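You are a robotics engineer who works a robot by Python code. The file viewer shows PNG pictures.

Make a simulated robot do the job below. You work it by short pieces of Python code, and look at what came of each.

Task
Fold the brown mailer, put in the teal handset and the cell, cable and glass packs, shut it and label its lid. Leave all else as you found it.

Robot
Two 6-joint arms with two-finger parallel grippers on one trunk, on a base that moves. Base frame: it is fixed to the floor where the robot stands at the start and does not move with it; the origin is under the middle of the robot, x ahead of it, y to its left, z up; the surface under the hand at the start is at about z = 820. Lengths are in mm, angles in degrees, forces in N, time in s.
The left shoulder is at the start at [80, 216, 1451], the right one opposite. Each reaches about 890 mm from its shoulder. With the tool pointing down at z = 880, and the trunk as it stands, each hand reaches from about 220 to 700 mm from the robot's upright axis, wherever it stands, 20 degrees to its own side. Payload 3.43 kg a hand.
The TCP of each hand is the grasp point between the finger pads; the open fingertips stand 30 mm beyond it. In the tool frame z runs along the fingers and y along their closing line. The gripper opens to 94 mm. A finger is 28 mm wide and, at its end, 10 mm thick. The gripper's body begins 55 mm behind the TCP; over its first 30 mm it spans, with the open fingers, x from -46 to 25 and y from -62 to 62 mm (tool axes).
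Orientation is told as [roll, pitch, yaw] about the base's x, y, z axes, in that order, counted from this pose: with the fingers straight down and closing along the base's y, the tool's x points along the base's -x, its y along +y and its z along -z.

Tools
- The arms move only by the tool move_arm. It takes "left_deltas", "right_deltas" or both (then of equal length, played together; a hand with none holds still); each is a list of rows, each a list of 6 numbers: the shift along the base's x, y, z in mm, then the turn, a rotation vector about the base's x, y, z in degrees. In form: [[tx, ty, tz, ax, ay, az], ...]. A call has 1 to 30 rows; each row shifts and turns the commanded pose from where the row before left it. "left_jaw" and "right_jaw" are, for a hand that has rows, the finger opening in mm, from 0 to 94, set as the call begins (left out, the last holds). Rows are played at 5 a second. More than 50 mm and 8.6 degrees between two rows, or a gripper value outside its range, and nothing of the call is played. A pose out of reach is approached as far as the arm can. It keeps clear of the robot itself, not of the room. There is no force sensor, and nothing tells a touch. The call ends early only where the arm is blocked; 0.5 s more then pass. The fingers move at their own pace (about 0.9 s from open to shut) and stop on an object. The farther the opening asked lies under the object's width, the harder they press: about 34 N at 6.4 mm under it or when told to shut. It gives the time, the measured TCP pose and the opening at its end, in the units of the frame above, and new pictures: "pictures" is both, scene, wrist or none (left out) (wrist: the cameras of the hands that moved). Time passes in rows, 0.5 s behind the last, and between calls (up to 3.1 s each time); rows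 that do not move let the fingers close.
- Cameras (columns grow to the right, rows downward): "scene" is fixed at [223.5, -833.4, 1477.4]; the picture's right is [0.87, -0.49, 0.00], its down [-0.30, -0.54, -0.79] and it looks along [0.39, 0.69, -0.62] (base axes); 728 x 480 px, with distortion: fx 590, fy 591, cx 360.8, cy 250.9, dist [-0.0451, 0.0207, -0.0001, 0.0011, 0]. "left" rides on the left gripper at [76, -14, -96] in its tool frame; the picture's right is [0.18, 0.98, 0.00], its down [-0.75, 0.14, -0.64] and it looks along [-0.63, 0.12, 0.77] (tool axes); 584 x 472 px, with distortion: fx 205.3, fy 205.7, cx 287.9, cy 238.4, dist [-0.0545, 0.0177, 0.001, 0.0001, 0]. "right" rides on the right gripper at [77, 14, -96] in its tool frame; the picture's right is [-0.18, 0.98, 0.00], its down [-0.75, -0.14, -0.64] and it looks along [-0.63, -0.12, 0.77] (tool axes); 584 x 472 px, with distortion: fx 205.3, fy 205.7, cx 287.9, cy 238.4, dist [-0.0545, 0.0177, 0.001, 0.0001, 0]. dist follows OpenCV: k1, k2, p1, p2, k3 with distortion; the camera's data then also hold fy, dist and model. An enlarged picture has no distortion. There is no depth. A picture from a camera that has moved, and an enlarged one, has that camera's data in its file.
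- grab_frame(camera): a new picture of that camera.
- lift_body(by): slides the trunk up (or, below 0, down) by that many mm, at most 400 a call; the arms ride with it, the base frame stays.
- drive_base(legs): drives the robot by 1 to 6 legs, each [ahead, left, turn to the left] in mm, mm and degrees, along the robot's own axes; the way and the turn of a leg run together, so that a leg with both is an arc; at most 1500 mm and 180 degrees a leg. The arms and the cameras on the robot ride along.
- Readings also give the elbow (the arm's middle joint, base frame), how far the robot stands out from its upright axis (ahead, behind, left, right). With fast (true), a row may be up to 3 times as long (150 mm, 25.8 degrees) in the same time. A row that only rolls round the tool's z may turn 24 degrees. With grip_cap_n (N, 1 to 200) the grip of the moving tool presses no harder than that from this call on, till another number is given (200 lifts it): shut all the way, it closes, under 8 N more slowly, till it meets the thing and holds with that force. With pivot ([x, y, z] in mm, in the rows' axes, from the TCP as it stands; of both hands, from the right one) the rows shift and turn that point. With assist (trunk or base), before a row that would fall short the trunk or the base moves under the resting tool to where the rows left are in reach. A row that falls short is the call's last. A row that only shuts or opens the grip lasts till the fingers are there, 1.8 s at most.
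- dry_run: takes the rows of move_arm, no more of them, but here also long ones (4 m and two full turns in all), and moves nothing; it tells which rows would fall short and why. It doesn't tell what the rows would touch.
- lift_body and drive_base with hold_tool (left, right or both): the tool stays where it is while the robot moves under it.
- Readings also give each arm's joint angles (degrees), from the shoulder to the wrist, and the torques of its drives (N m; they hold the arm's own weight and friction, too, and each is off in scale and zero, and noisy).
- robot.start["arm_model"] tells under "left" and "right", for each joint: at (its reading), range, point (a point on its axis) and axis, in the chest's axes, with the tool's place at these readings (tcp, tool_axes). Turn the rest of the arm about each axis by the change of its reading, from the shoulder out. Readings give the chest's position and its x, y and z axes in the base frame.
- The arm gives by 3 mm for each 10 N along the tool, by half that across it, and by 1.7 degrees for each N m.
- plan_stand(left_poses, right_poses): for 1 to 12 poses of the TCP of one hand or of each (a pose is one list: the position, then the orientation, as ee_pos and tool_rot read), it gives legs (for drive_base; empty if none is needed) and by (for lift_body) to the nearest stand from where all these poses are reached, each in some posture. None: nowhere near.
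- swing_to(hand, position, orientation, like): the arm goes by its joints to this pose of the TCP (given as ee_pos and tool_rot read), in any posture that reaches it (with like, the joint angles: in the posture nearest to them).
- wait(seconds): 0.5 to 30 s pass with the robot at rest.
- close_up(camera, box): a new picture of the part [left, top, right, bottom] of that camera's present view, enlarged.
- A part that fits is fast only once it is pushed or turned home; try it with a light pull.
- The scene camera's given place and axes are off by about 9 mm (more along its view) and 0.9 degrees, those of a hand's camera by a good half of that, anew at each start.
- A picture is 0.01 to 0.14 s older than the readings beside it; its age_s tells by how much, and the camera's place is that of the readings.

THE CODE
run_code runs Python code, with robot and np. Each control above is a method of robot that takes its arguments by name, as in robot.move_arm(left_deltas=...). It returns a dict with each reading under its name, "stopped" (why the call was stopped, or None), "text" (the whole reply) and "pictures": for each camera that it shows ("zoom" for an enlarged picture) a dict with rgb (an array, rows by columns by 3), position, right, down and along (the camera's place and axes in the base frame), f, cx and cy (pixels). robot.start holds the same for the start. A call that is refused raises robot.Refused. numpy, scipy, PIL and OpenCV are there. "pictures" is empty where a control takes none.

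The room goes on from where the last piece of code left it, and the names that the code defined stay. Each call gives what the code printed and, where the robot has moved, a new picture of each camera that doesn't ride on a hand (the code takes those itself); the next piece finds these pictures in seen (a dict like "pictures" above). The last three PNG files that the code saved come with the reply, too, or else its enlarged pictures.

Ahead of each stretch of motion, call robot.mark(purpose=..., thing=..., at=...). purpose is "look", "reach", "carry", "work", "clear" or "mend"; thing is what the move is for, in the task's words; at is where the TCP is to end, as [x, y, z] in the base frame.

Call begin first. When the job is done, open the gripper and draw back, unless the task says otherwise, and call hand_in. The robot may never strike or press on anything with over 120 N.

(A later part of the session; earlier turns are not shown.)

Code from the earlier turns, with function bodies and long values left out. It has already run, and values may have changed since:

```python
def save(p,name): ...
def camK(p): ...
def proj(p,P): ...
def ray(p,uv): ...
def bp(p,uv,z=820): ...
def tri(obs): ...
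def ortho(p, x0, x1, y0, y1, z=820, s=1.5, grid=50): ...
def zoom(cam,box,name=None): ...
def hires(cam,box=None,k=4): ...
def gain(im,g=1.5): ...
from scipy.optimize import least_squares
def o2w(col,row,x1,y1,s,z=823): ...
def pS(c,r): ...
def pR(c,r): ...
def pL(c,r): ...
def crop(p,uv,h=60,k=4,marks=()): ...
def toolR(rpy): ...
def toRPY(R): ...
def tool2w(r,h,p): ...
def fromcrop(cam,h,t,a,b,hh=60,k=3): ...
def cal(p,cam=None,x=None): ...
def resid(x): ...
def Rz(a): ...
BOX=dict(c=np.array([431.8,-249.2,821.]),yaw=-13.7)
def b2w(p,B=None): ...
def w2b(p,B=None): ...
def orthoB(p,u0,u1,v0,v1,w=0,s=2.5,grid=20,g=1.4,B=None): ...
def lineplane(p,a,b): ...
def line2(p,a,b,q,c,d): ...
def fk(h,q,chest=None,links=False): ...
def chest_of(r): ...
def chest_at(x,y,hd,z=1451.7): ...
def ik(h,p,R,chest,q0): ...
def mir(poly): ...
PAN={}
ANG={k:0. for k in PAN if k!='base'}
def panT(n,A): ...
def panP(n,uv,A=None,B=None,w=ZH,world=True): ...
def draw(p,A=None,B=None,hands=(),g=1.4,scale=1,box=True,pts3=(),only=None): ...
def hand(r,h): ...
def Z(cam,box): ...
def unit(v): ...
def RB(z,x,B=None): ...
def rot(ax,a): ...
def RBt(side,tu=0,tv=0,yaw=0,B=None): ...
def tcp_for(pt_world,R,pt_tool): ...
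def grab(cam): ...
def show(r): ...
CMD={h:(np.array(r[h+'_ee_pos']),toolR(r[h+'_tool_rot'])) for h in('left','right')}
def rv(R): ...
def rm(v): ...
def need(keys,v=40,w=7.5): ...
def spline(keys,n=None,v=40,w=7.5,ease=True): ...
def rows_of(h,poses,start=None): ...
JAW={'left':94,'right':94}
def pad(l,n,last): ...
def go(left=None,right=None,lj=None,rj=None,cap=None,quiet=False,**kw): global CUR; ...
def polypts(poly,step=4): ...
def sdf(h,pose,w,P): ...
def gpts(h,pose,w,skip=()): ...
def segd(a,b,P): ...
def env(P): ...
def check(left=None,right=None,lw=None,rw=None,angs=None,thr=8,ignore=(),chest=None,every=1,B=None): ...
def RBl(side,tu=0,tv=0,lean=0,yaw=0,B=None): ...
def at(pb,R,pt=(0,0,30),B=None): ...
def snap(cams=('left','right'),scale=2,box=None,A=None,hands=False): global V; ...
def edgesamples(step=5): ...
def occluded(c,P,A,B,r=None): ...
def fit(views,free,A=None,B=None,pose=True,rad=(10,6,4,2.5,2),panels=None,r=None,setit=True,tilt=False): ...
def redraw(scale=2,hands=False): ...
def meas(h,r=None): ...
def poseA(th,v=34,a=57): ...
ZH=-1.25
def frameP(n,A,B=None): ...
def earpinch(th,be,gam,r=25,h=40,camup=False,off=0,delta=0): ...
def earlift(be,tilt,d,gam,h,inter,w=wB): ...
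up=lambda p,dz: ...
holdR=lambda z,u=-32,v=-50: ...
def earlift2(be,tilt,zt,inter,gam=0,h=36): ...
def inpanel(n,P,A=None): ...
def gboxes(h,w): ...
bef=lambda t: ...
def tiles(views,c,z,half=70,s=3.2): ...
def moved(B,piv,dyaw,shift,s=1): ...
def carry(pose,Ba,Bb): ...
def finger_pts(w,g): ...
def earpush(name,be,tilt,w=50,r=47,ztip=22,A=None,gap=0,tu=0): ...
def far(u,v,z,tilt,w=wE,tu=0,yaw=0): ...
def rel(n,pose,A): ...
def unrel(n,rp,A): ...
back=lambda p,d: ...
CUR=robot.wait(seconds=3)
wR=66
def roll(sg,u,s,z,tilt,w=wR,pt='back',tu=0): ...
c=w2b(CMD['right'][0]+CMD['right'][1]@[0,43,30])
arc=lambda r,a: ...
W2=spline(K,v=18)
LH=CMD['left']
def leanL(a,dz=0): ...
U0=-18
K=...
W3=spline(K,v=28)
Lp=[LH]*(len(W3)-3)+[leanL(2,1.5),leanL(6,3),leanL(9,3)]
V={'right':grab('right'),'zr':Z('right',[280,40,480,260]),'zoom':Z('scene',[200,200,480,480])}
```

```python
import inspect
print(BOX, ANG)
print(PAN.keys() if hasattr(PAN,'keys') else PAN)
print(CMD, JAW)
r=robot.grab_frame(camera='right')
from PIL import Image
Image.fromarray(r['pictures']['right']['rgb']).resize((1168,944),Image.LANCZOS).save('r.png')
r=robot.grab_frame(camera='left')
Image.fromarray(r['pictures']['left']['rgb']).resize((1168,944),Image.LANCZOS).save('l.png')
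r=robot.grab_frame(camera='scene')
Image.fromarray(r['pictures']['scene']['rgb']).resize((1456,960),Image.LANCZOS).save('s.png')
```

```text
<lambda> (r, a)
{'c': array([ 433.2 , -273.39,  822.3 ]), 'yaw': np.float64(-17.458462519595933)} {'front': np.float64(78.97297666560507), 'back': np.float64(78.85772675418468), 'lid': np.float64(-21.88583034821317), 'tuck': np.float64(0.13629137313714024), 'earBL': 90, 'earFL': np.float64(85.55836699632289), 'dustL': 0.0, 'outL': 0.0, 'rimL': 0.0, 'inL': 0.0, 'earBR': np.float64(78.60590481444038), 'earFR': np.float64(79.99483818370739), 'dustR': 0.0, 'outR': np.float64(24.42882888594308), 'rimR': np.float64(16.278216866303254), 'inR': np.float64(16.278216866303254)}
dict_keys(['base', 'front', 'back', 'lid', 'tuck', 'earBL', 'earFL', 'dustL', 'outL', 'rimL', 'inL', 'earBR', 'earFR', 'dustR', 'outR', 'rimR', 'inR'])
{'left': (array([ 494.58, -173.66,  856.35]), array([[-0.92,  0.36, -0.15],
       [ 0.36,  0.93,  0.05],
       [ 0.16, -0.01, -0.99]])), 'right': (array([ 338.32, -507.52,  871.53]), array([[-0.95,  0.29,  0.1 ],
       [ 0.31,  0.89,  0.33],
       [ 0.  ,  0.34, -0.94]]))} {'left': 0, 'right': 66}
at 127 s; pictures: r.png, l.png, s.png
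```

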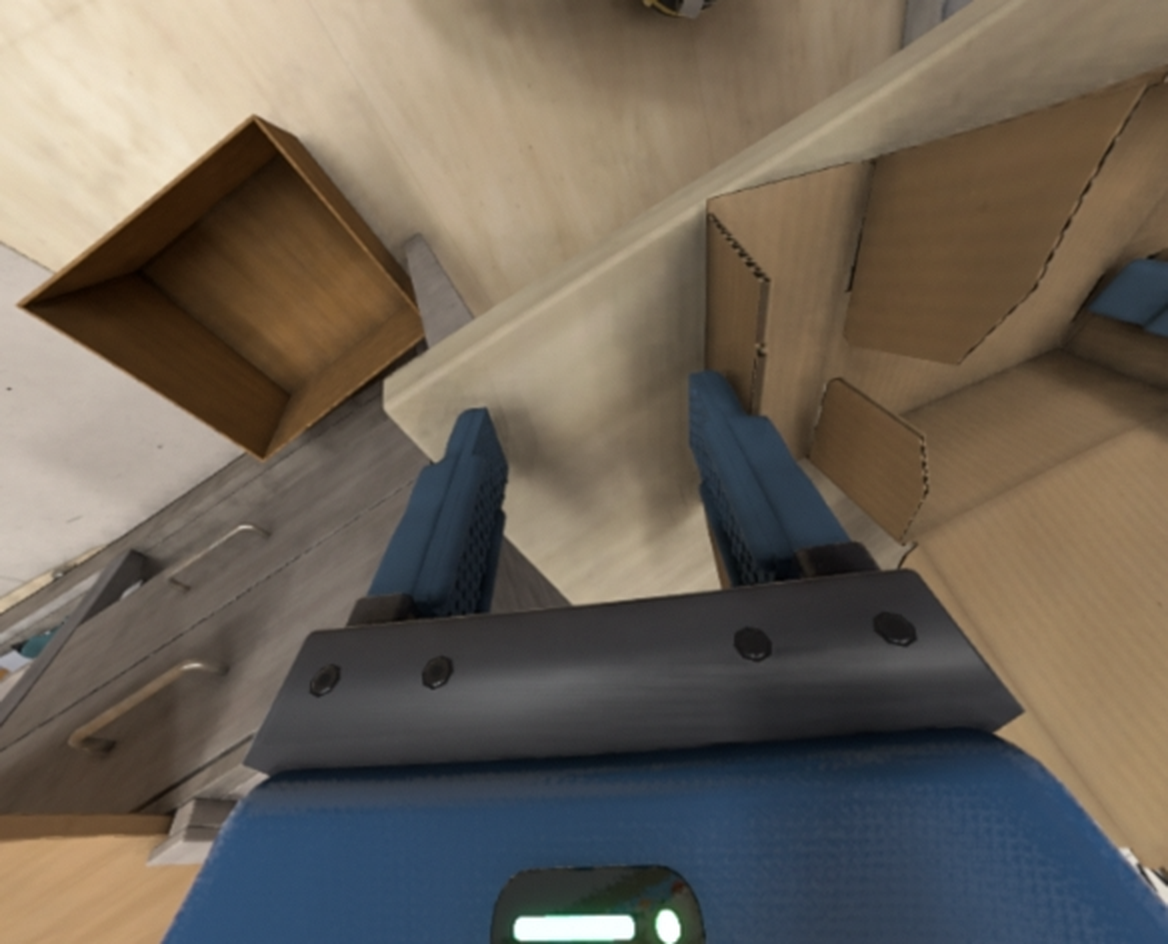

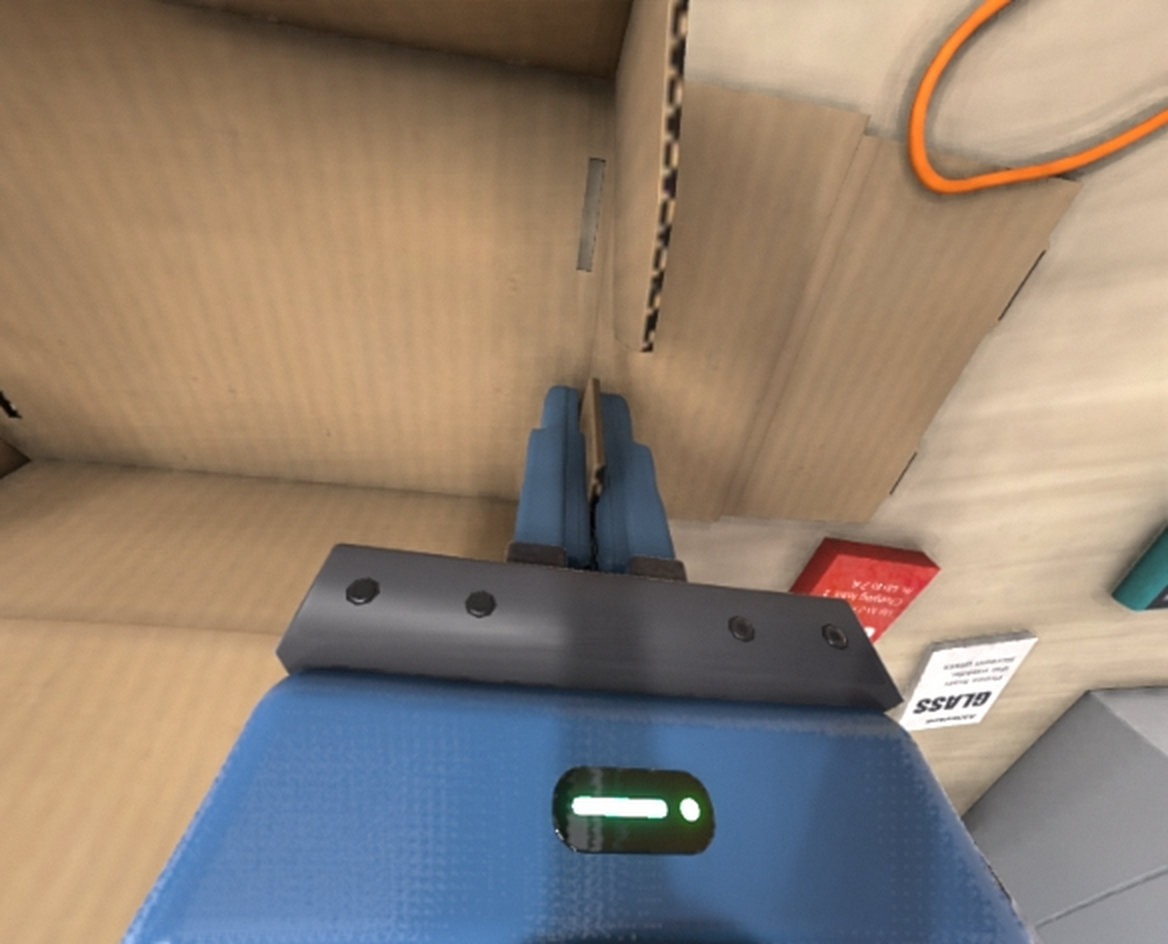

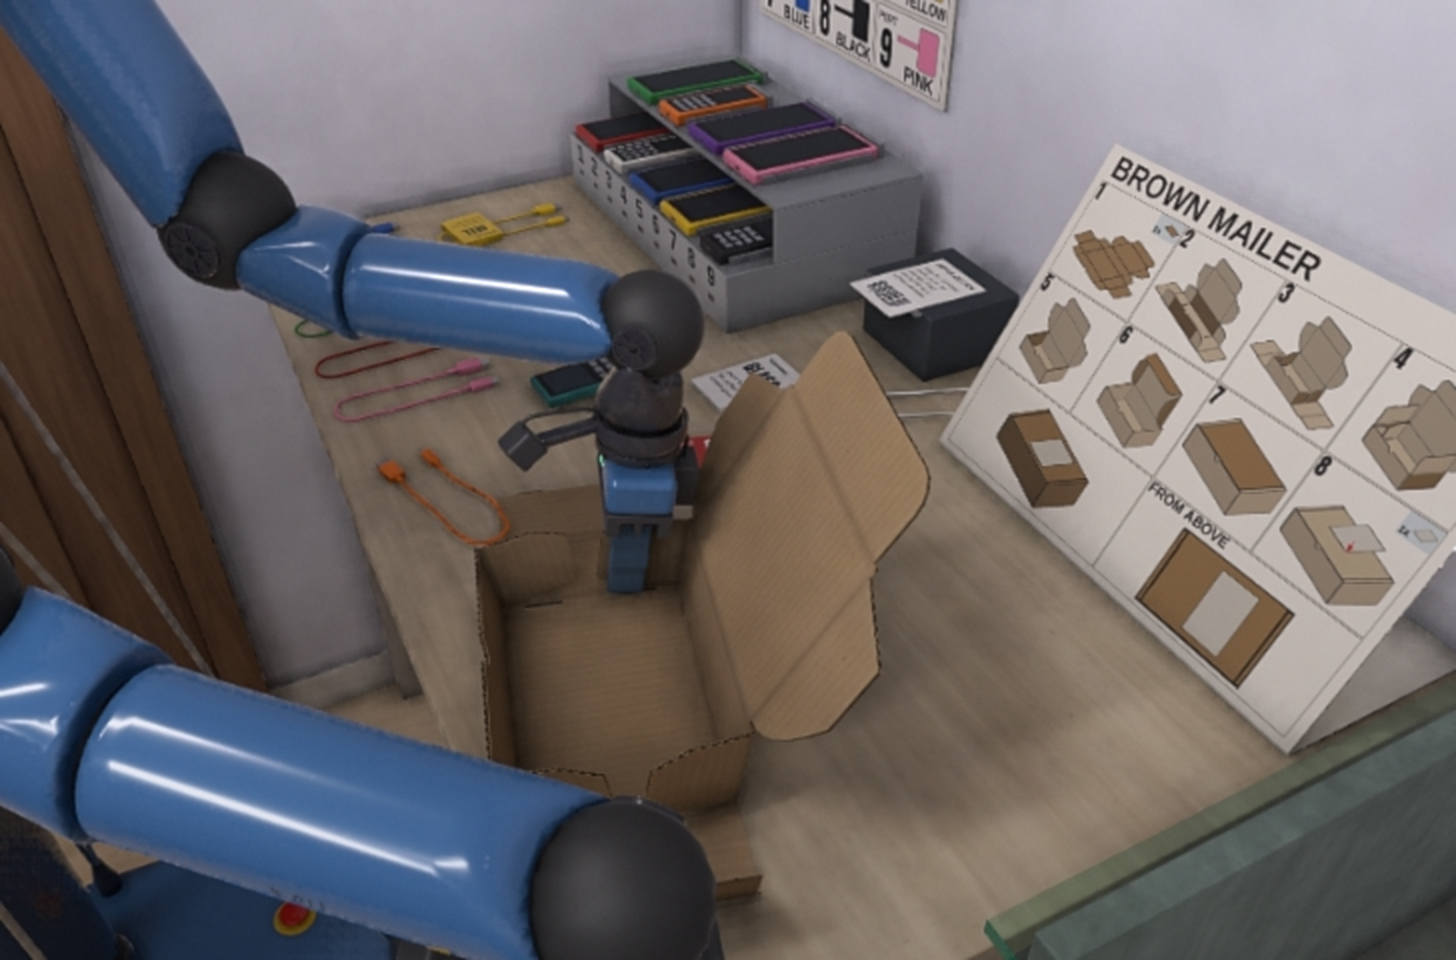

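```python
ANG.update(outR=2.,rimR=32.,inR=32.)
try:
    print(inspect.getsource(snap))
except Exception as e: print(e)
snap(('right','left'))
print(type(V), V.keys() if isinstance(V,dict) else None)
for n,p in PAN.items(): print(n,p)
```

```text
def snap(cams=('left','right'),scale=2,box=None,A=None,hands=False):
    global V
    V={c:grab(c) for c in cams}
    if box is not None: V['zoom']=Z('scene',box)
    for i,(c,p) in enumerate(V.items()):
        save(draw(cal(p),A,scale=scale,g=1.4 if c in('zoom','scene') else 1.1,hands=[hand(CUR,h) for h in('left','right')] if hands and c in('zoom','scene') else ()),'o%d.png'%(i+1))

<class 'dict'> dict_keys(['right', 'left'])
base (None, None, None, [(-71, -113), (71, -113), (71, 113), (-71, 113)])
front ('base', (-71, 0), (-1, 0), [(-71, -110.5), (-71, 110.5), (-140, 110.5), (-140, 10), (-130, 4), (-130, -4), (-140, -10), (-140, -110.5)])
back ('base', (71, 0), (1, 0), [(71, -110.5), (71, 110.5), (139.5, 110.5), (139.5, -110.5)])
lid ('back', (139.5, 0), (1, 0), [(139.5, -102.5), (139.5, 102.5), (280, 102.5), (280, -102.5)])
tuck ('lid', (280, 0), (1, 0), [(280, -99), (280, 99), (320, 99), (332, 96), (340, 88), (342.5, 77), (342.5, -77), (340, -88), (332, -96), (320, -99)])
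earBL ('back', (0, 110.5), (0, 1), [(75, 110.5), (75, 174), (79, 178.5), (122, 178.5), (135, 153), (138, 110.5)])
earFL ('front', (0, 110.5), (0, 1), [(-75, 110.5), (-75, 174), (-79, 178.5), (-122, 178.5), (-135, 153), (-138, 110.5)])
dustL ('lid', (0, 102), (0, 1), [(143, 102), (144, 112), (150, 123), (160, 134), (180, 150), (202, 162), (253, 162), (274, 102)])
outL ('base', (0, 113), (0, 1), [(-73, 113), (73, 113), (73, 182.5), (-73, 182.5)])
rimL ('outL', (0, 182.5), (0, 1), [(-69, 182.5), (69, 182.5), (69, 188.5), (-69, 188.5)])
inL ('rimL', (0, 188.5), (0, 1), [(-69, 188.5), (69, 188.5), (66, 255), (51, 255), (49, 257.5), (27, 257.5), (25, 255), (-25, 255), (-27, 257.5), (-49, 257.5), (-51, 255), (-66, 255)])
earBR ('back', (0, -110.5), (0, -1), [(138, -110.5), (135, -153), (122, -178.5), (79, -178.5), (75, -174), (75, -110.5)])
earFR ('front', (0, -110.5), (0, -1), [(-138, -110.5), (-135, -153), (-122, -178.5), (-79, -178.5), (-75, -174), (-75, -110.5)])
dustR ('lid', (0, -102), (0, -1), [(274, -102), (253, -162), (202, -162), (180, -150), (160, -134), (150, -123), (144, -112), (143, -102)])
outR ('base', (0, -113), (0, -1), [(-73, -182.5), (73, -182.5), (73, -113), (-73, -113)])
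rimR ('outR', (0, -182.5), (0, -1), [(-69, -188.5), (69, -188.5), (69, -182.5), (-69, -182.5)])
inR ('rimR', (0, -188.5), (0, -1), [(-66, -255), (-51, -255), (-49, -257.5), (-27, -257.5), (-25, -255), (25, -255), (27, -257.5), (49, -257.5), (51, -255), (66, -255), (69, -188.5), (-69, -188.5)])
at 127 s; pictures: o1.png, o2.png
```

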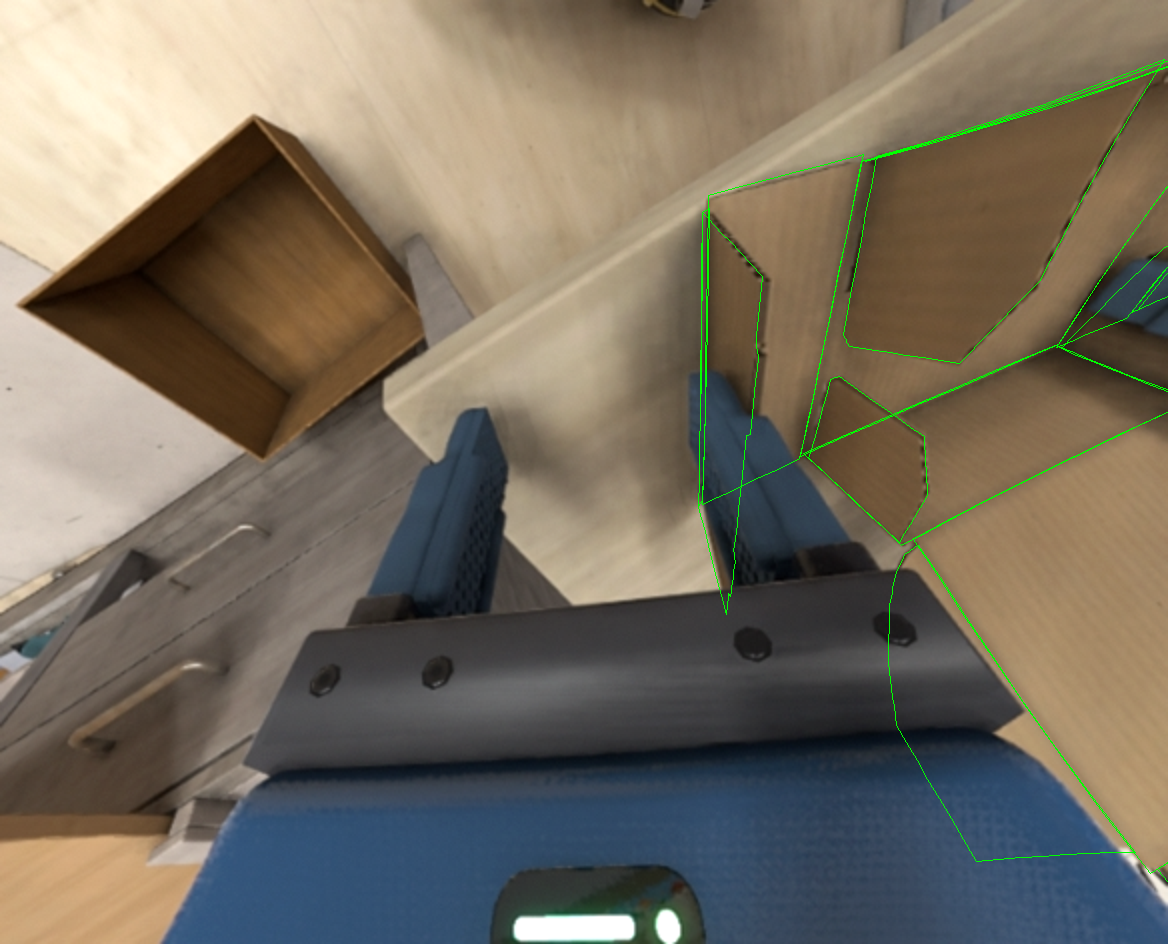

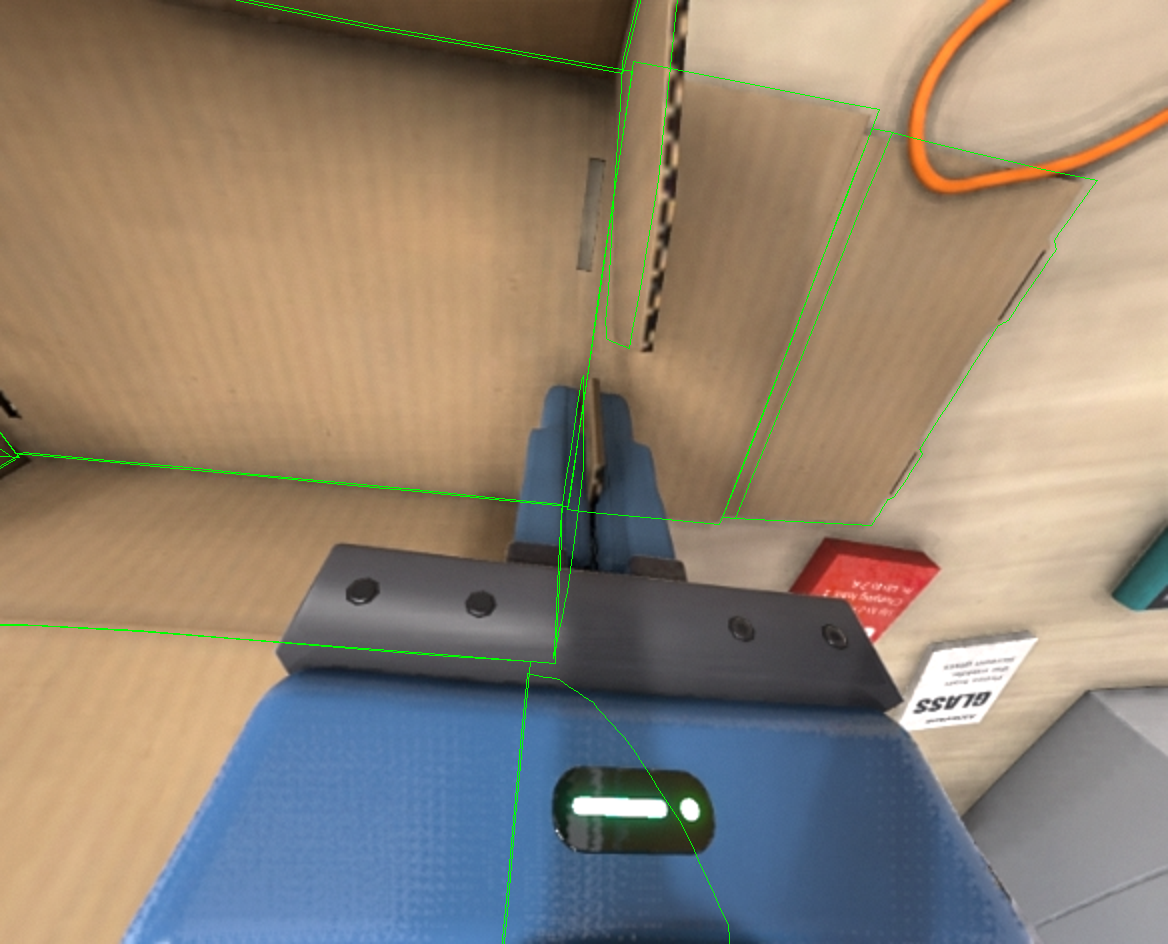

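```python
V={c:grab(c) for c in('right','left')}
V['zoom']=Z('scene',[200,230,460,460])
fit(list(V.values()),['outR','rimR+inR','earBR','earFR','earFL','front','back','lid'],rad=(5,3,2,2))
show(CUR)
p=Z('right',[320,70,500,290]);save(p,'a.png')
save(draw(cal(p),g=1.1),'b.png')
save(draw(cal(V['zoom']),scale=2),'c.png')
pr=meas('right')
for z in (30,6,-20):
    for y in (33,43,48):
        P=pr[0]+pr[1]@[0,y,z];print(y,z,np.round(w2b(P),1),np.round(inpanel('inR',P),1))
```

```text
fit c [ 432.8 -274.1  822.3] yaw -17.4 {'outR': 4.2, 'rimR+inR': 31.1, 'earBR': 79.3, 'earFR': 81.8, 'earFL': 83.3, 'front': 79.2, 'back': 78.9, 'lid': -21.7} med 0.34 1281
t 126.6 stopped None
  left [ 498.3 -174.2  858.3] [-0.5, 8.1, -20.8] w 6.6 B [ 32.7 114.9  36. ] err [ 3.7 -0.5  2. ] rot 0.9 
     q [-8.7, 17.9, 0.0, 70.4, 3.6, -95.6, 22.4] tq [-2.26, 9.52, 1.23, 3.21, 0.32, -0.52, -0.07]
  right [ 339.1 -511.3  874.8] [20.8, -0.1, -17.4] w 65.3 B [ -18.6 -254.4   52.5] err [ 0.8 -3.8  3.3] rot 0.9 
     q [9.4, 28.5, 0.0, 54.6, 18.6, -92.4, -27.0] tq [-2.69, 13.32, -0.17, 3.24, 0.52, 0.04, 0.17]
  chest [-1.2, 0.2, 1440.6] [-1.5, -1.4, -34.4]
33 30 [ -18.6 -212.9   36.2] [ -18.6 -225.3  -13.1]
43 30 [ -18.6 -203.5   39.7] [ -18.6 -224.8   -3.1]
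48 30 [ -18.6 -198.8   41.5] [ -18.6 -224.5    1.9]
33 6 [ -18.6 -221.4   58.6] [ -18.6 -249.3  -11.9]
43 6 [ -18.6 -212.    62.2] [ -18.6 -248.8   -1.9]
48 6 [ -18.6 -207.4   63.9] [ -18.6 -248.5    3.1]
33 -20 [ -18.6 -230.6   82.9] [ -18.6 -275.2  -10.5]
43 -20 [ -18.6 -221.3   86.5] [ -18.6 -274.7   -0.5]
48 -20 [ -18.7 -216.6   88.2] [ -18.7 -274.5    4.4]
at 127 s; pictures: a.png, b.png, c.png
```

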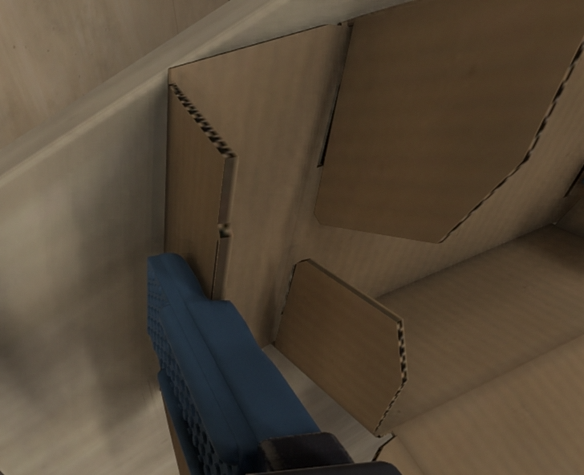

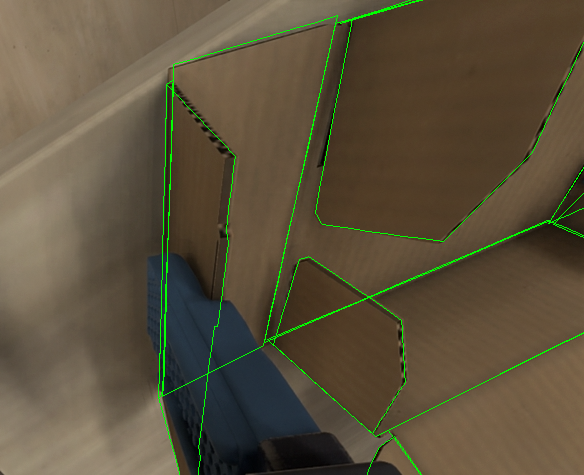

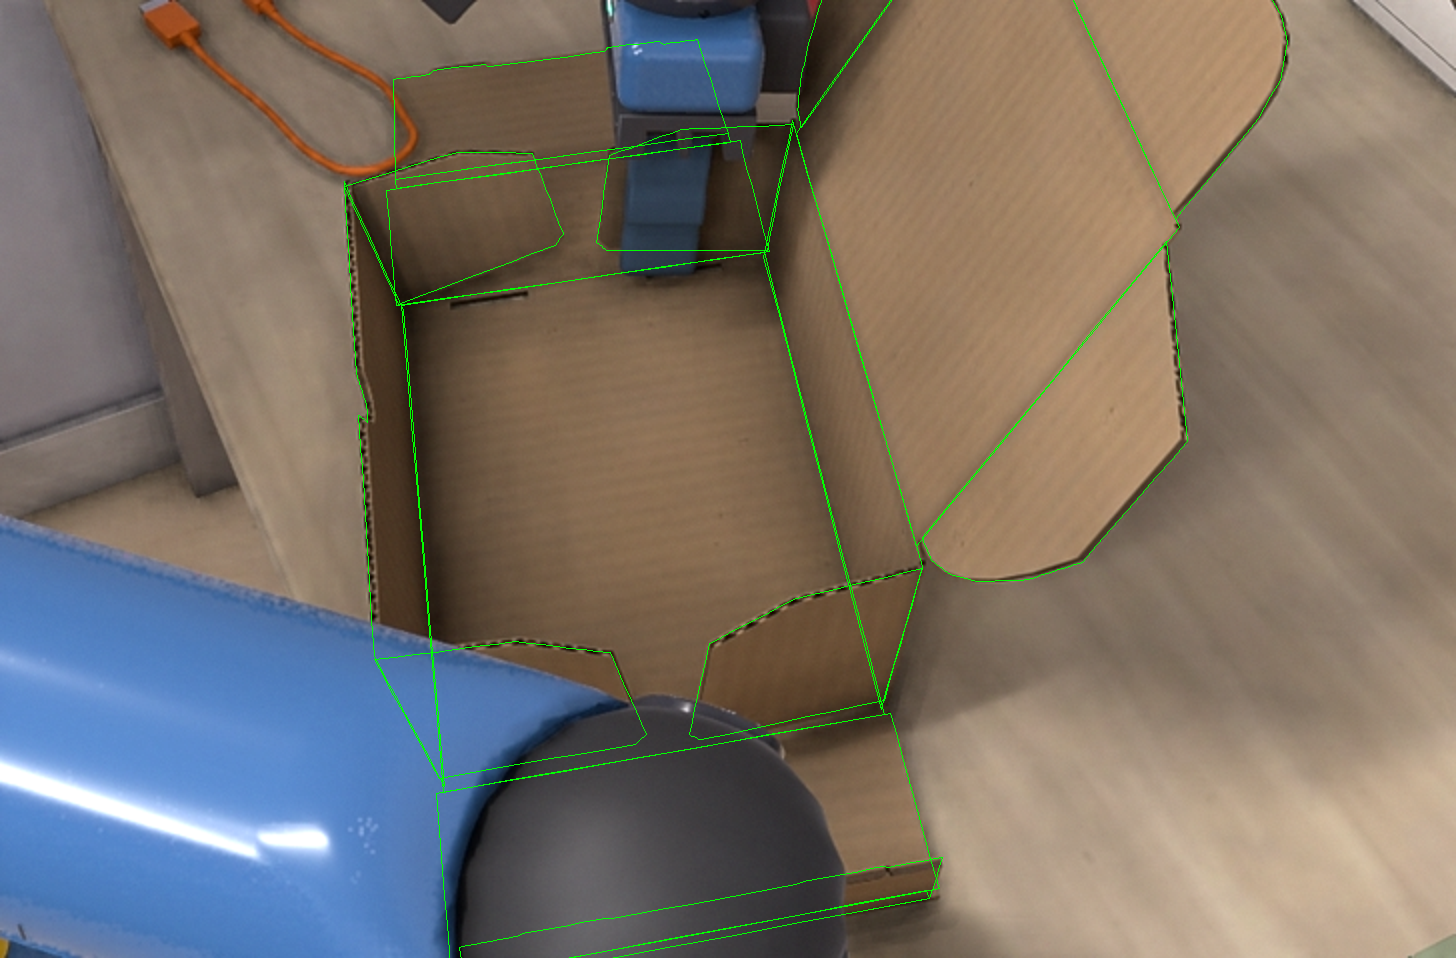

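```python
U0=-18
k0=CMD['right']
R1=RBt((-1,0),tv=-24);k1=at([U0,-113-146,60],R1,(0,0,0))
R2=RBt((-1,0),tv=-34);k2=at([U0,-113-143,55],R2,(0,0,0))
k3=roll(-1,U0,101,22,45,w=0)
P=spline([k0,k1],2,ease=False)+spline([k1,k2],2,ease=False)+spline([k2,k3],3)
check(right=P,rw=[66,60,45,25,5,0,0],thr=10)
A=dict(ANG,outR=90,rimR=28,inR=28,back=79)
check(right=[roll(-1,U0,60,35,45,w=0),roll(-1,U0,35,55,40,w=0),roll(-1,U0,2,62,25,w=0)],rw=0,angs=[dict(A,outR=30),dict(A,outR=60),A],thr=10)
```

```text
0 |L J[ -9  18  70   4 -96  22] base:tip 3.1 earBL:tip -4.9 dustL:bk 8.9 outL:tip 2.9 table 4.6 |R J[ 10  29  54  20 -93 -27] inR:fin -4.5
 1 |L J[ -9  18  70   4 -96  22] base:tip 3.1 earBL:tip -4.9 dustL:bk 8.9 outL:tip 2.9 table 4.6 |R J[ 11  30  52  21 -94 -28] inR:fin 2.4
 2 |L J[ -9  18  70   4 -96  22] base:tip 3.1 earBL:tip -4.9 dustL:bk 8.9 outL:tip 2.9 table 4.6 |R J[ 12  33  46  25 -94 -31] inR:fin 7.3
 3 |L J[ -9  18  70   4 -96  22] base:tip 3.1 earBL:tip -4.9 dustL:bk 8.9 outL:tip 2.9 table 4.6 |R J[ 14  36  38  29 -93 -34]
 4 |L J[ -9  18  70   4 -96  22] base:tip 3.1 earBL:tip -4.9 dustL:bk 8.9 outL:tip 2.9 table 4.6 |R J[ 14  40  28  31 -90 -37]
 5 |L J[ -9  18  70   4 -96  22] base:tip 3.1 earBL:tip -4.9 dustL:bk 8.9 outL:tip 2.9 table 4.6 |R J[ 15  46  12  35 -84 -43] SHORT 7
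 6 |L J[ -9  18  70   4 -96  22] base:tip 3.1 earBL:tip -4.9 dustL:bk 8.9 outL:tip 2.9 table 4.6 |R J[ 15  45  12  37 -84 -44] SHORT 12 table 9.1
 0 |L J[ -9  18  70   4 -96  22] base:tip 3.1 earBL:tip -4.9 dustL:bk 8.8 outL:tip 2.9 table 4.6 |R J[ 11  38  28  39 -91 -36] outR:tip 0.2 rimR:tip 0.2 inR:tip 1.4
 1 |L J[ -9  18  70   4 -96  22] base:tip 3.1 earBL:tip -4.9 dustL:bk 8.8 outL:tip 2.9 table 4.6 |R J[  7  28  53  36 -98 -25] outR:tip 3.3 rimR:tip 3.9 inR:tip 7.4
 2 |L J[ -9  18  70   4 -96  22] base:tip 3.1 earBL:tip -4.9 dustL:bk 8.8 outL:tip 2.9 table 4.6 |R J[ -2  21  72  24 -99 -13] earFR:tip -3.1 outR:tip 2.5 rimR:tip 5.3 inR:tip 9.9
at 127 s; pictures: none, as the robot has not moved
```

```python
robot.mark(purpose='mend',thing='right side wall of the brown mailer',at=[float(x) for x in k3[0]])
go(right=P[:4],rj=0,quiet=True)
r=robot.lift_body(by=-45,hold_tool='both');CUR=r;show(r)
go(right=spline([P[3],k3],3))
V={c:grab(c) for c in('right','left')}
V['zoom']=Z('scene',[200,230,460,460])
ANG.update(outR=10,rimR=27,inR=27)
redraw()
```

```text
t 129.5 stopped None
  left [ 496.7 -174.   859.7] [-0.5, 8.3, -21.0] w 6.6 B [ 31.1 114.6  37.4] err [ 2.1 -0.3  3.4] rot 0.7 
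     q [-8.8, 17.2, 0.0, 79.5, 3.8, -104.2, 22.8] tq [0.14, 9.82, 1.24, 3.1, -0.07, -0.1, 0.04]
  right [ 339.  -514.9  876.1] [33.7, -0.2, -17.4] w 0.0 B [ -17.6 -257.8   53.8] err [-0.2 -1.9 -1.2] rot 0.4 
     q [13.6, 32.1, 0.0, 53.3, 29.4, -102.2, -28.6] tq [-0.53, 19.18, -0.3, 5.58, 0.77, -0.27, 0.13]
  chest [-0.9, 0.3, 1396.8] [-1.5, -1.2, -34.4]
t 130.4 stopped None
  left [ 496.6 -174.   859.7] [-0.5, 8.3, -21.0] w 6.6 B [ 31.  114.6  37.4] err [ 2.  -0.3  3.4] rot 0.7 
     q [-8.8, 17.2, 0.0, 79.5, 3.8, -104.1, 22.8] tq [-0.18, 9.7, 1.29, 2.94, -0.2, 0.0, 0.06]
  right [ 343.1 -501.8  856.4] [45.1, -0.3, -17.3] w 0.0 B [ -17.6 -244.1   34.1] err [-0.2 -1.8 -0.8] rot 0.3 
     q [15.3, 39.6, 0.0, 30.9, 37.3, -96.9, -36.8] tq [0.12, 19.57, -0.38, 5.1, 0.77, -0.54, 0.16]
  chest [-0.9, 0.2, 1397.2] [-1.5, -1.2, -34.4]
at 130 s; pictures: scene, o1.png, o2.png, o3.png
```

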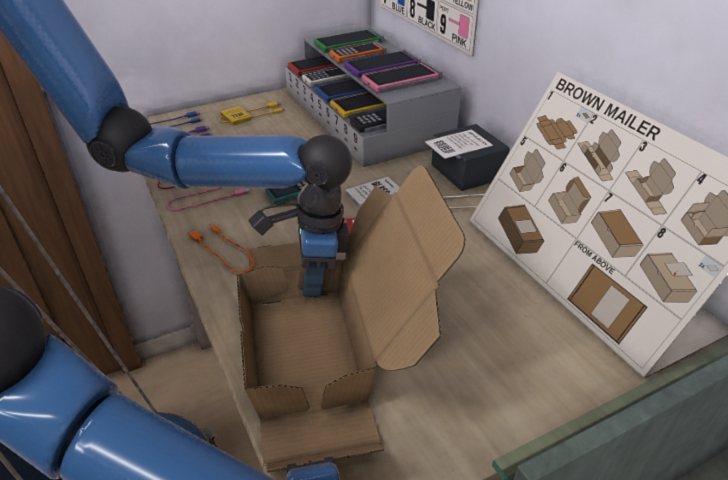

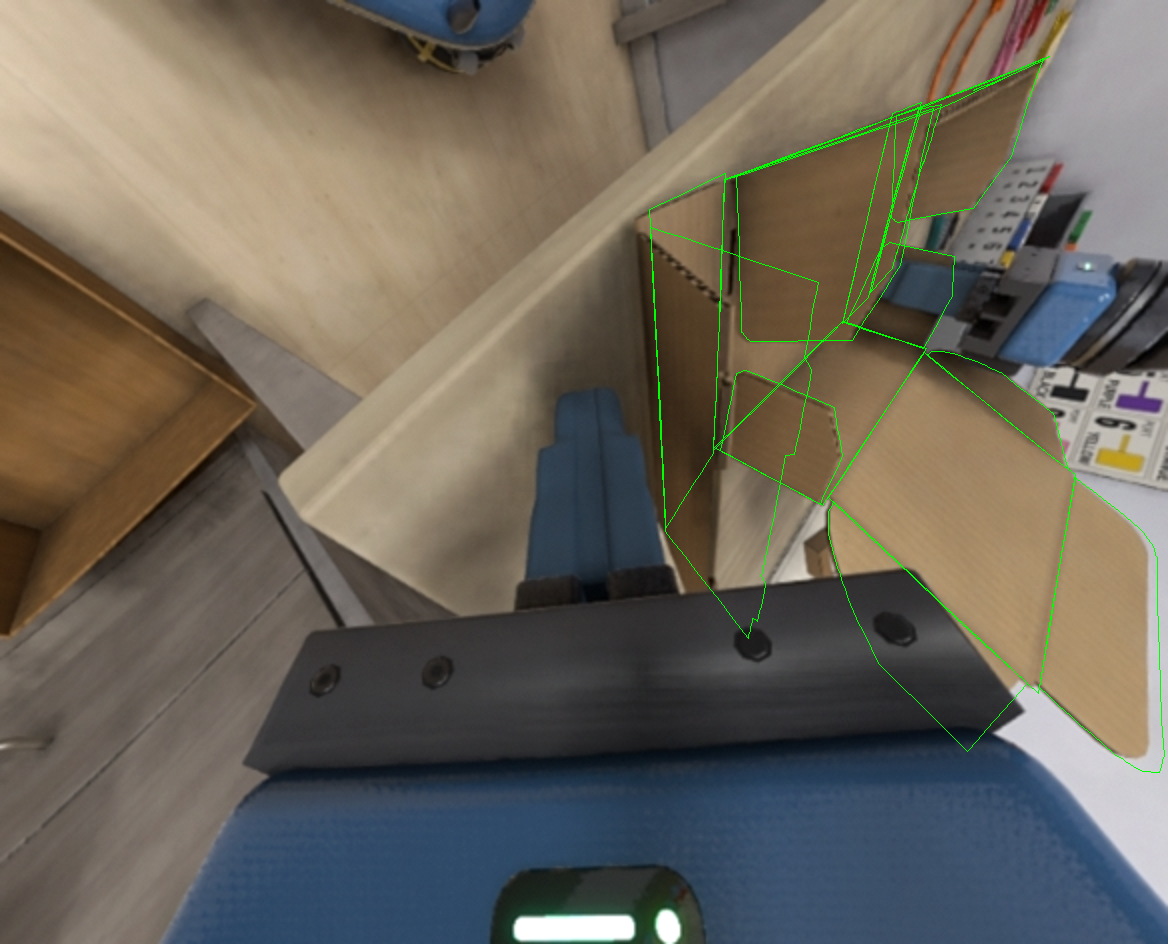

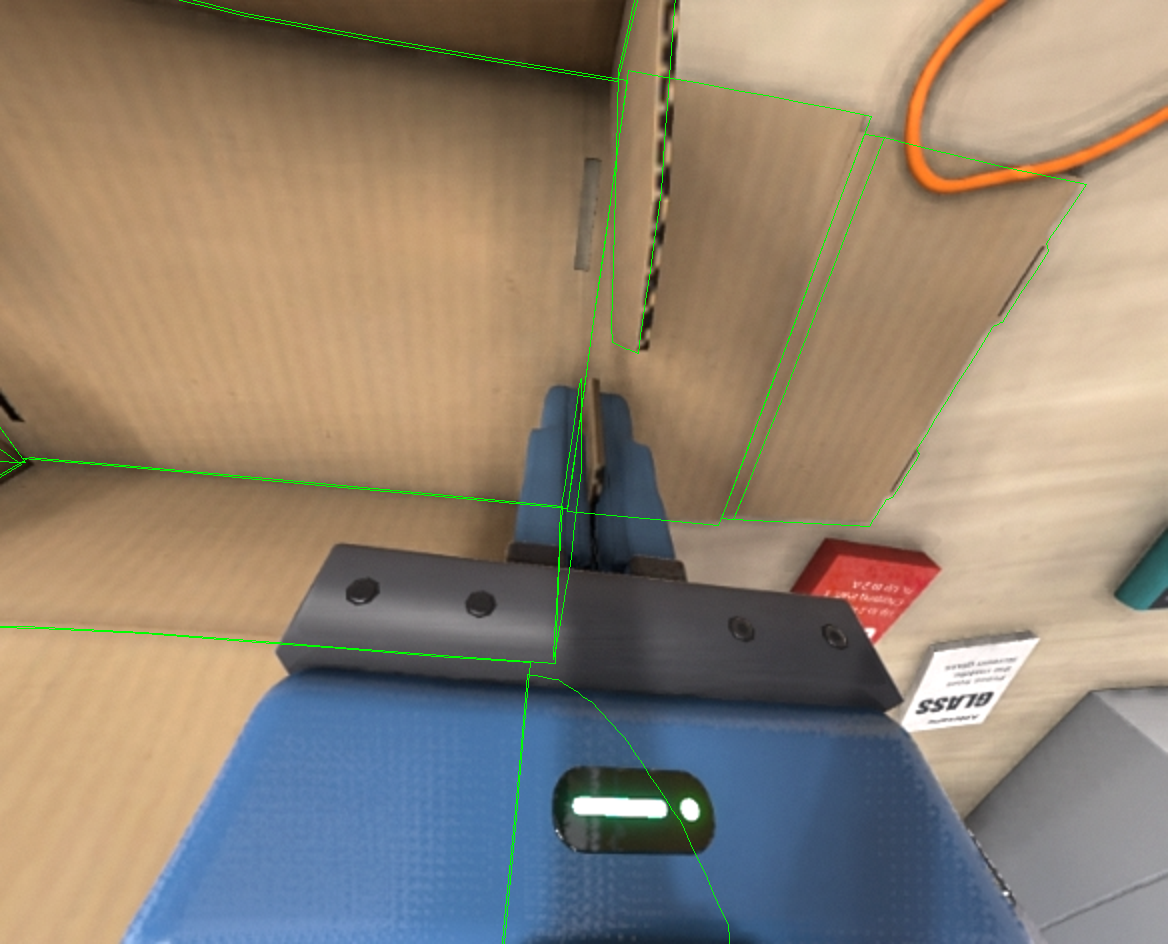

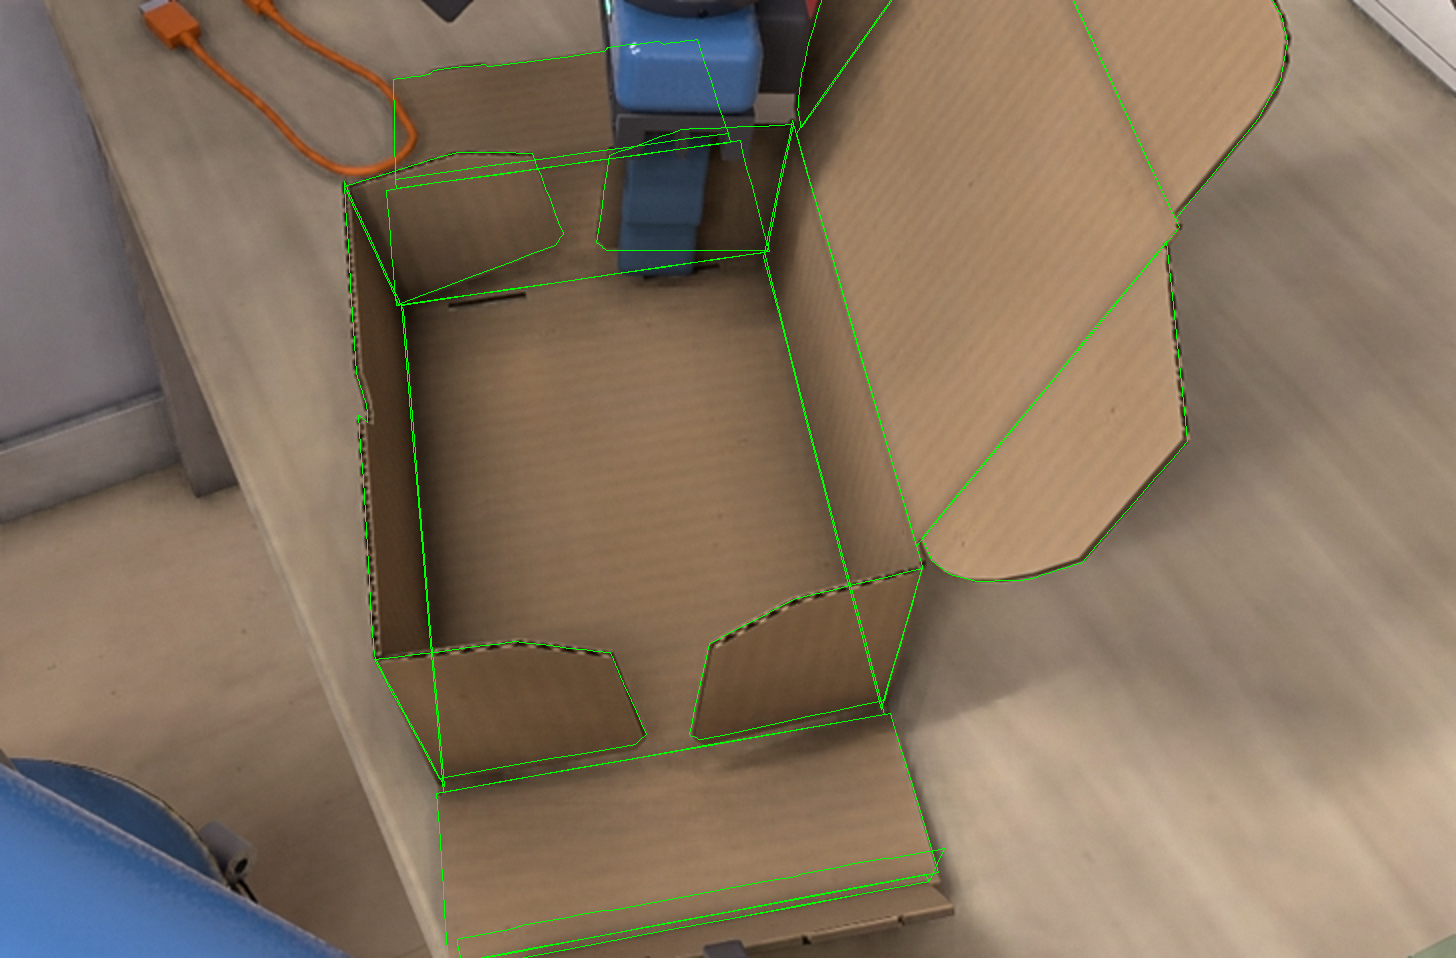

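```python
ANG.update(outR=6,rimR=19,inR=19)
fit(list(V.values()),['outR','rimR+inR','earBR','earFR','earFL','front','back','lid'],rad=(6,3,2,2))
redraw()
pr=meas('right')
for y,z in ((10,30),(-10,30),(10,6),(15,6),(15,-42),(25,-45)):
        P=pr[0]+pr[1]@[0,y,z];print(y,z,np.round(w2b(P),1),np.round(inpanel('inR',P),1))
p=Z('right',[260,150,420,320]);save(gain(p['rgb'],1.5),'o2.png')
print(gboxes('right',0))
```

```text
fit c [ 431.7 -274.7  822.3] yaw -17.3 {'outR': 7.1, 'rimR+inR': 16.1, 'earBR': 78.3, 'earFR': 81.2, 'earFL': 83.2, 'front': 79.2, 'back': 78.2, 'lid': -21.0} med 0.38 1866
10 30 [ -16.9 -214.8   20. ] [ -16.9 -216.2  -10.6]
-10 30 [ -16.8 -229.     5.8] [ -16.8 -218.1  -30.6]
10 6 [ -16.9 -231.8   36.9] [ -16.9 -240.1   -8.3]
15 6 [ -17.  -228.3   40.5] [ -17.  -239.6   -3.4]
15 -42 [ -17.1 -262.3   74.4] [ -17.1 -287.4    1.3]
25 -45 [ -17.2 -257.4   83.6] [ -17.2 -289.4   11.5]
[('tip', [-14, 14], [0.0, 10.0], [6, 30]), ('fin', [-14, 14], [0.0, 15.0], [-42, 6]), ('knu', [-16, 16], [-1.0, 17.0], [-56, -42]), ('tip', [-14, 14], [-10.0, -0.0], [6, 30]), ('fin', [-14, 14], [-15.0, -0.0], [-42, 6]), ('knu', [-16, 16], [-17.0, 1.0], [-56, -42]), ('rail', [-25, 25], [-56, 56], [-76, -55]), ('hous', [-27, 27], [-54, 54], [-108, -76]), ('bk', [-46, -25], [-30, 30], [-110, -58]), ('fl', [-38, 38], [-38, 38], [-165, -108]), ('ball', [-42, 42], [-42, 42], [-250, -165]), ('cam', [64, 104], [-4, 32], [-128, -88]), ('stalk', [36, 70], [2, 18], [-130, -108]), ('rib', [-14, -9], [-2.7, 0.0], [-42, 6]), ('rib', [9, 14], [-2.7, 0.0], [-42, 6]), ('rib', [-14, -9], [0.0, 2.7], [-42, 6]), ('rib', [9, 14], [0.0, 2.7], [-42, 6])]
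at 130 s; pictures: o1.png, o3.png, o2.png
```

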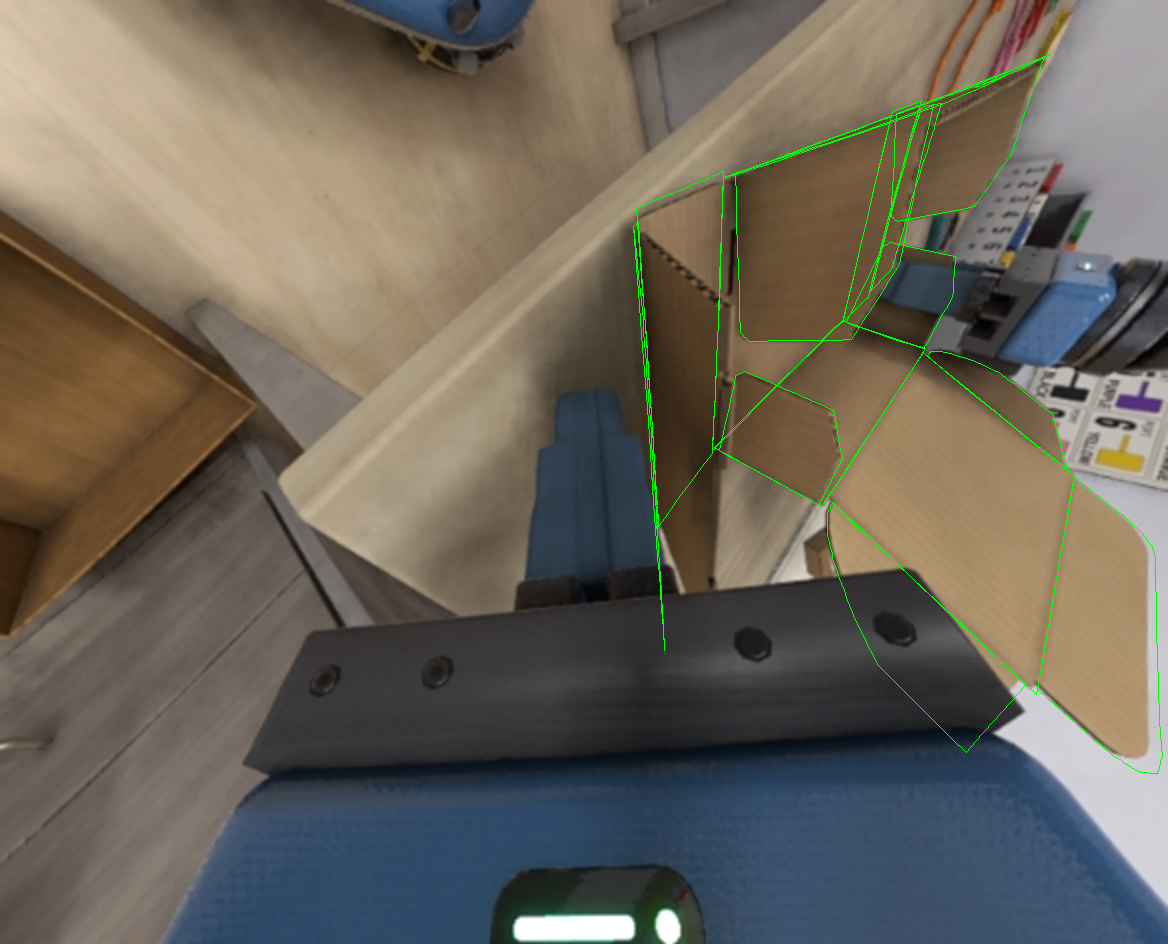

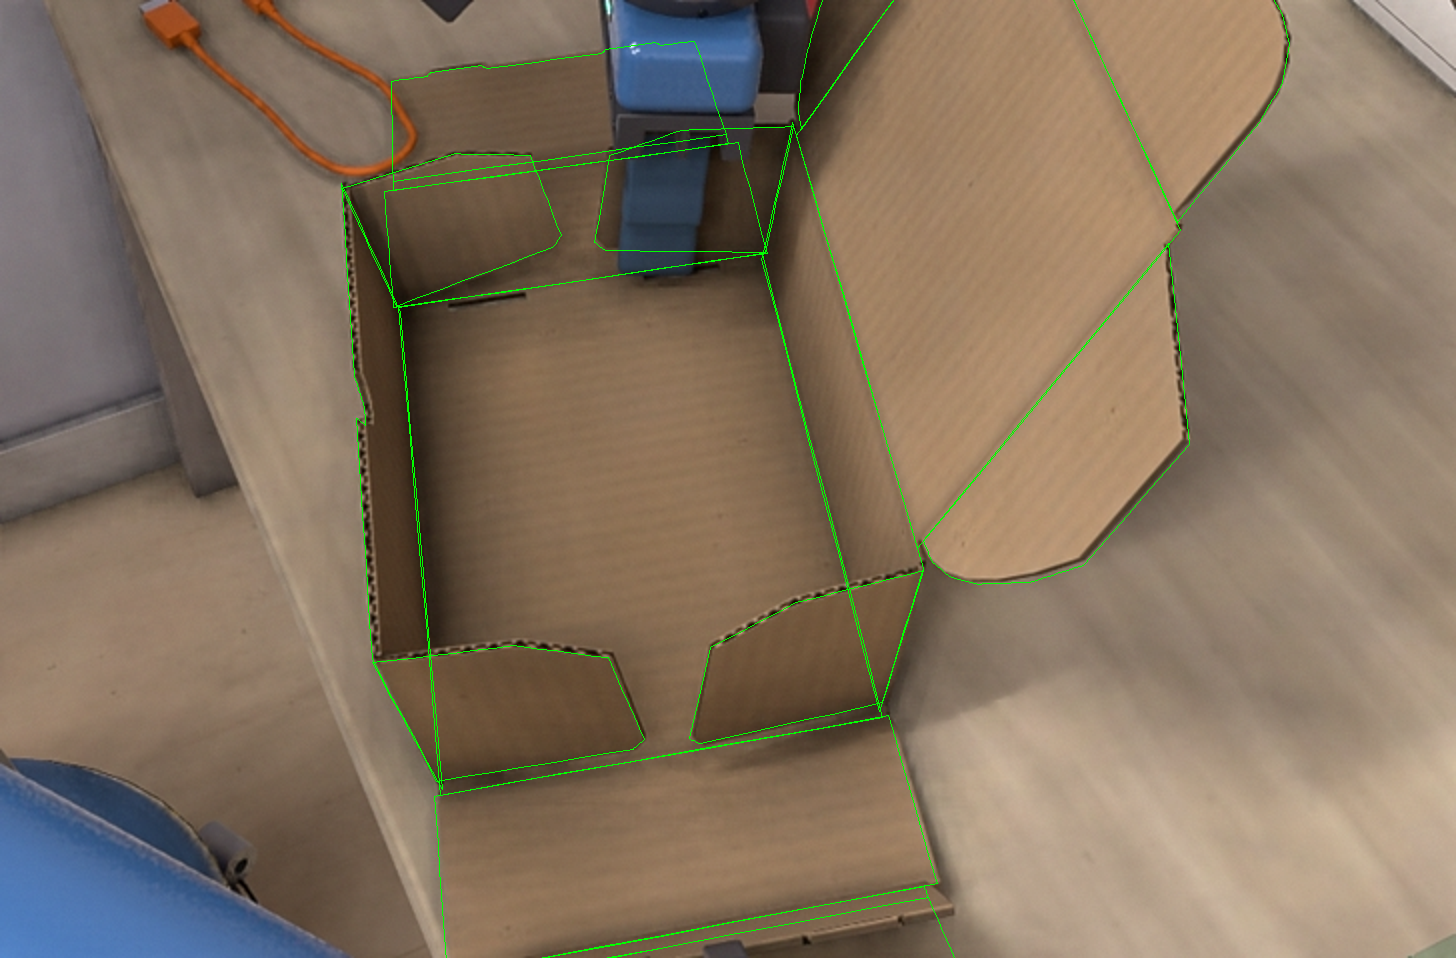

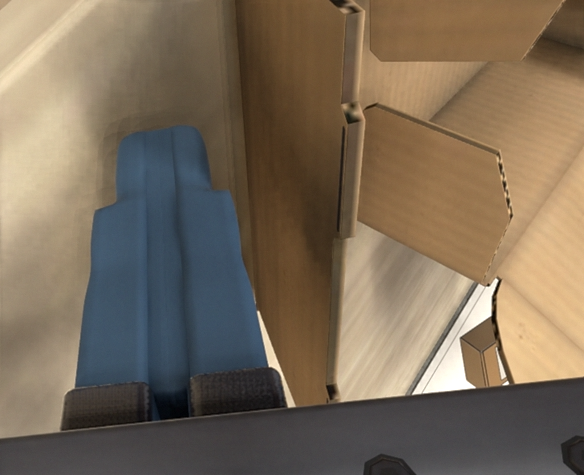

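```python
def solve_pts(obs,free,A=None,setit=True):
    A=dict(ANG if A is None else A)
    def un(x):
        a=dict(A)
        for i,n in enumerate(free):
            for m in n.split('+'): a[m]=x[i]
        return a
    def f(x):
        a=un(x);return np.concatenate([(proj(cal(p),panP(n,uv,a))-np.array(px))*np.linalg.norm(panP(n,uv,a)-p['position'])/p['f'] for p,px,n,uv in obs])
    s=least_squares(f,[A[n.split('+')[0]] for n in free]);print(dict(zip(free,np.round(s.x,1))),'res mm',np.round(s.fun,1))
    if setit: ANG.update(un(s.x))
    return un(s.x)
ANG.update(outR=6,rimR=23,inR=23)
h=lambda x,y:((x+.5)/2-.5,(y+.5)/2-.5)
solve_pts([(V['right'],h(724,303),'inR',(-66,-255)),(V['right'],h(638,218),'outR',(-73,-182.5)),(V['zoom'],h(953,908),'inR',(66,-255)),(V['zoom'],h(940,882),'outR',(73,-182.5))],['outR','rimR+inR'])
pr=meas('right')
for y,z in ((10,30),(-10,30),(10,6),(15,6),(15,-42),(25,-45)):
        P=pr[0]+pr[1]@[0,y,z];print(y,z,np.round(w2b(P),1),np.round(inpanel('inR',P),1))
print(np.round(panP('inR',[[0,-188.5],[0,-255]],world=False),1))
```

```text
{'outR': np.float64(7.4), 'rimR+inR': np.float64(22.6)} res mm [ 1.2 -1.6 -0.1 -3.7 -0.2  1.6 -0.8  0.4]
10 30 [ -16.9 -214.8   20. ] [ -16.9 -212.8  -17.5]
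-10 30 [ -16.8 -229.     5.8] [ -16.8 -210.2  -37.4]
10 6 [ -16.9 -231.8   36.9] [ -16.9 -236.6  -20.7]
15 6 [ -17.  -228.3   40.5] [ -17.  -237.3  -15.7]
15 -42 [ -17.1 -262.3   74.4] [ -17.1 -284.8  -22.1]
25 -45 [ -17.2 -257.4   83.6] [ -17.2 -289.1  -12.6]
[[   0.  -186.7   10.9]
 [   0.  -227.2   63.7]]
at 130 s; pictures: none, as the robot has not moved
```

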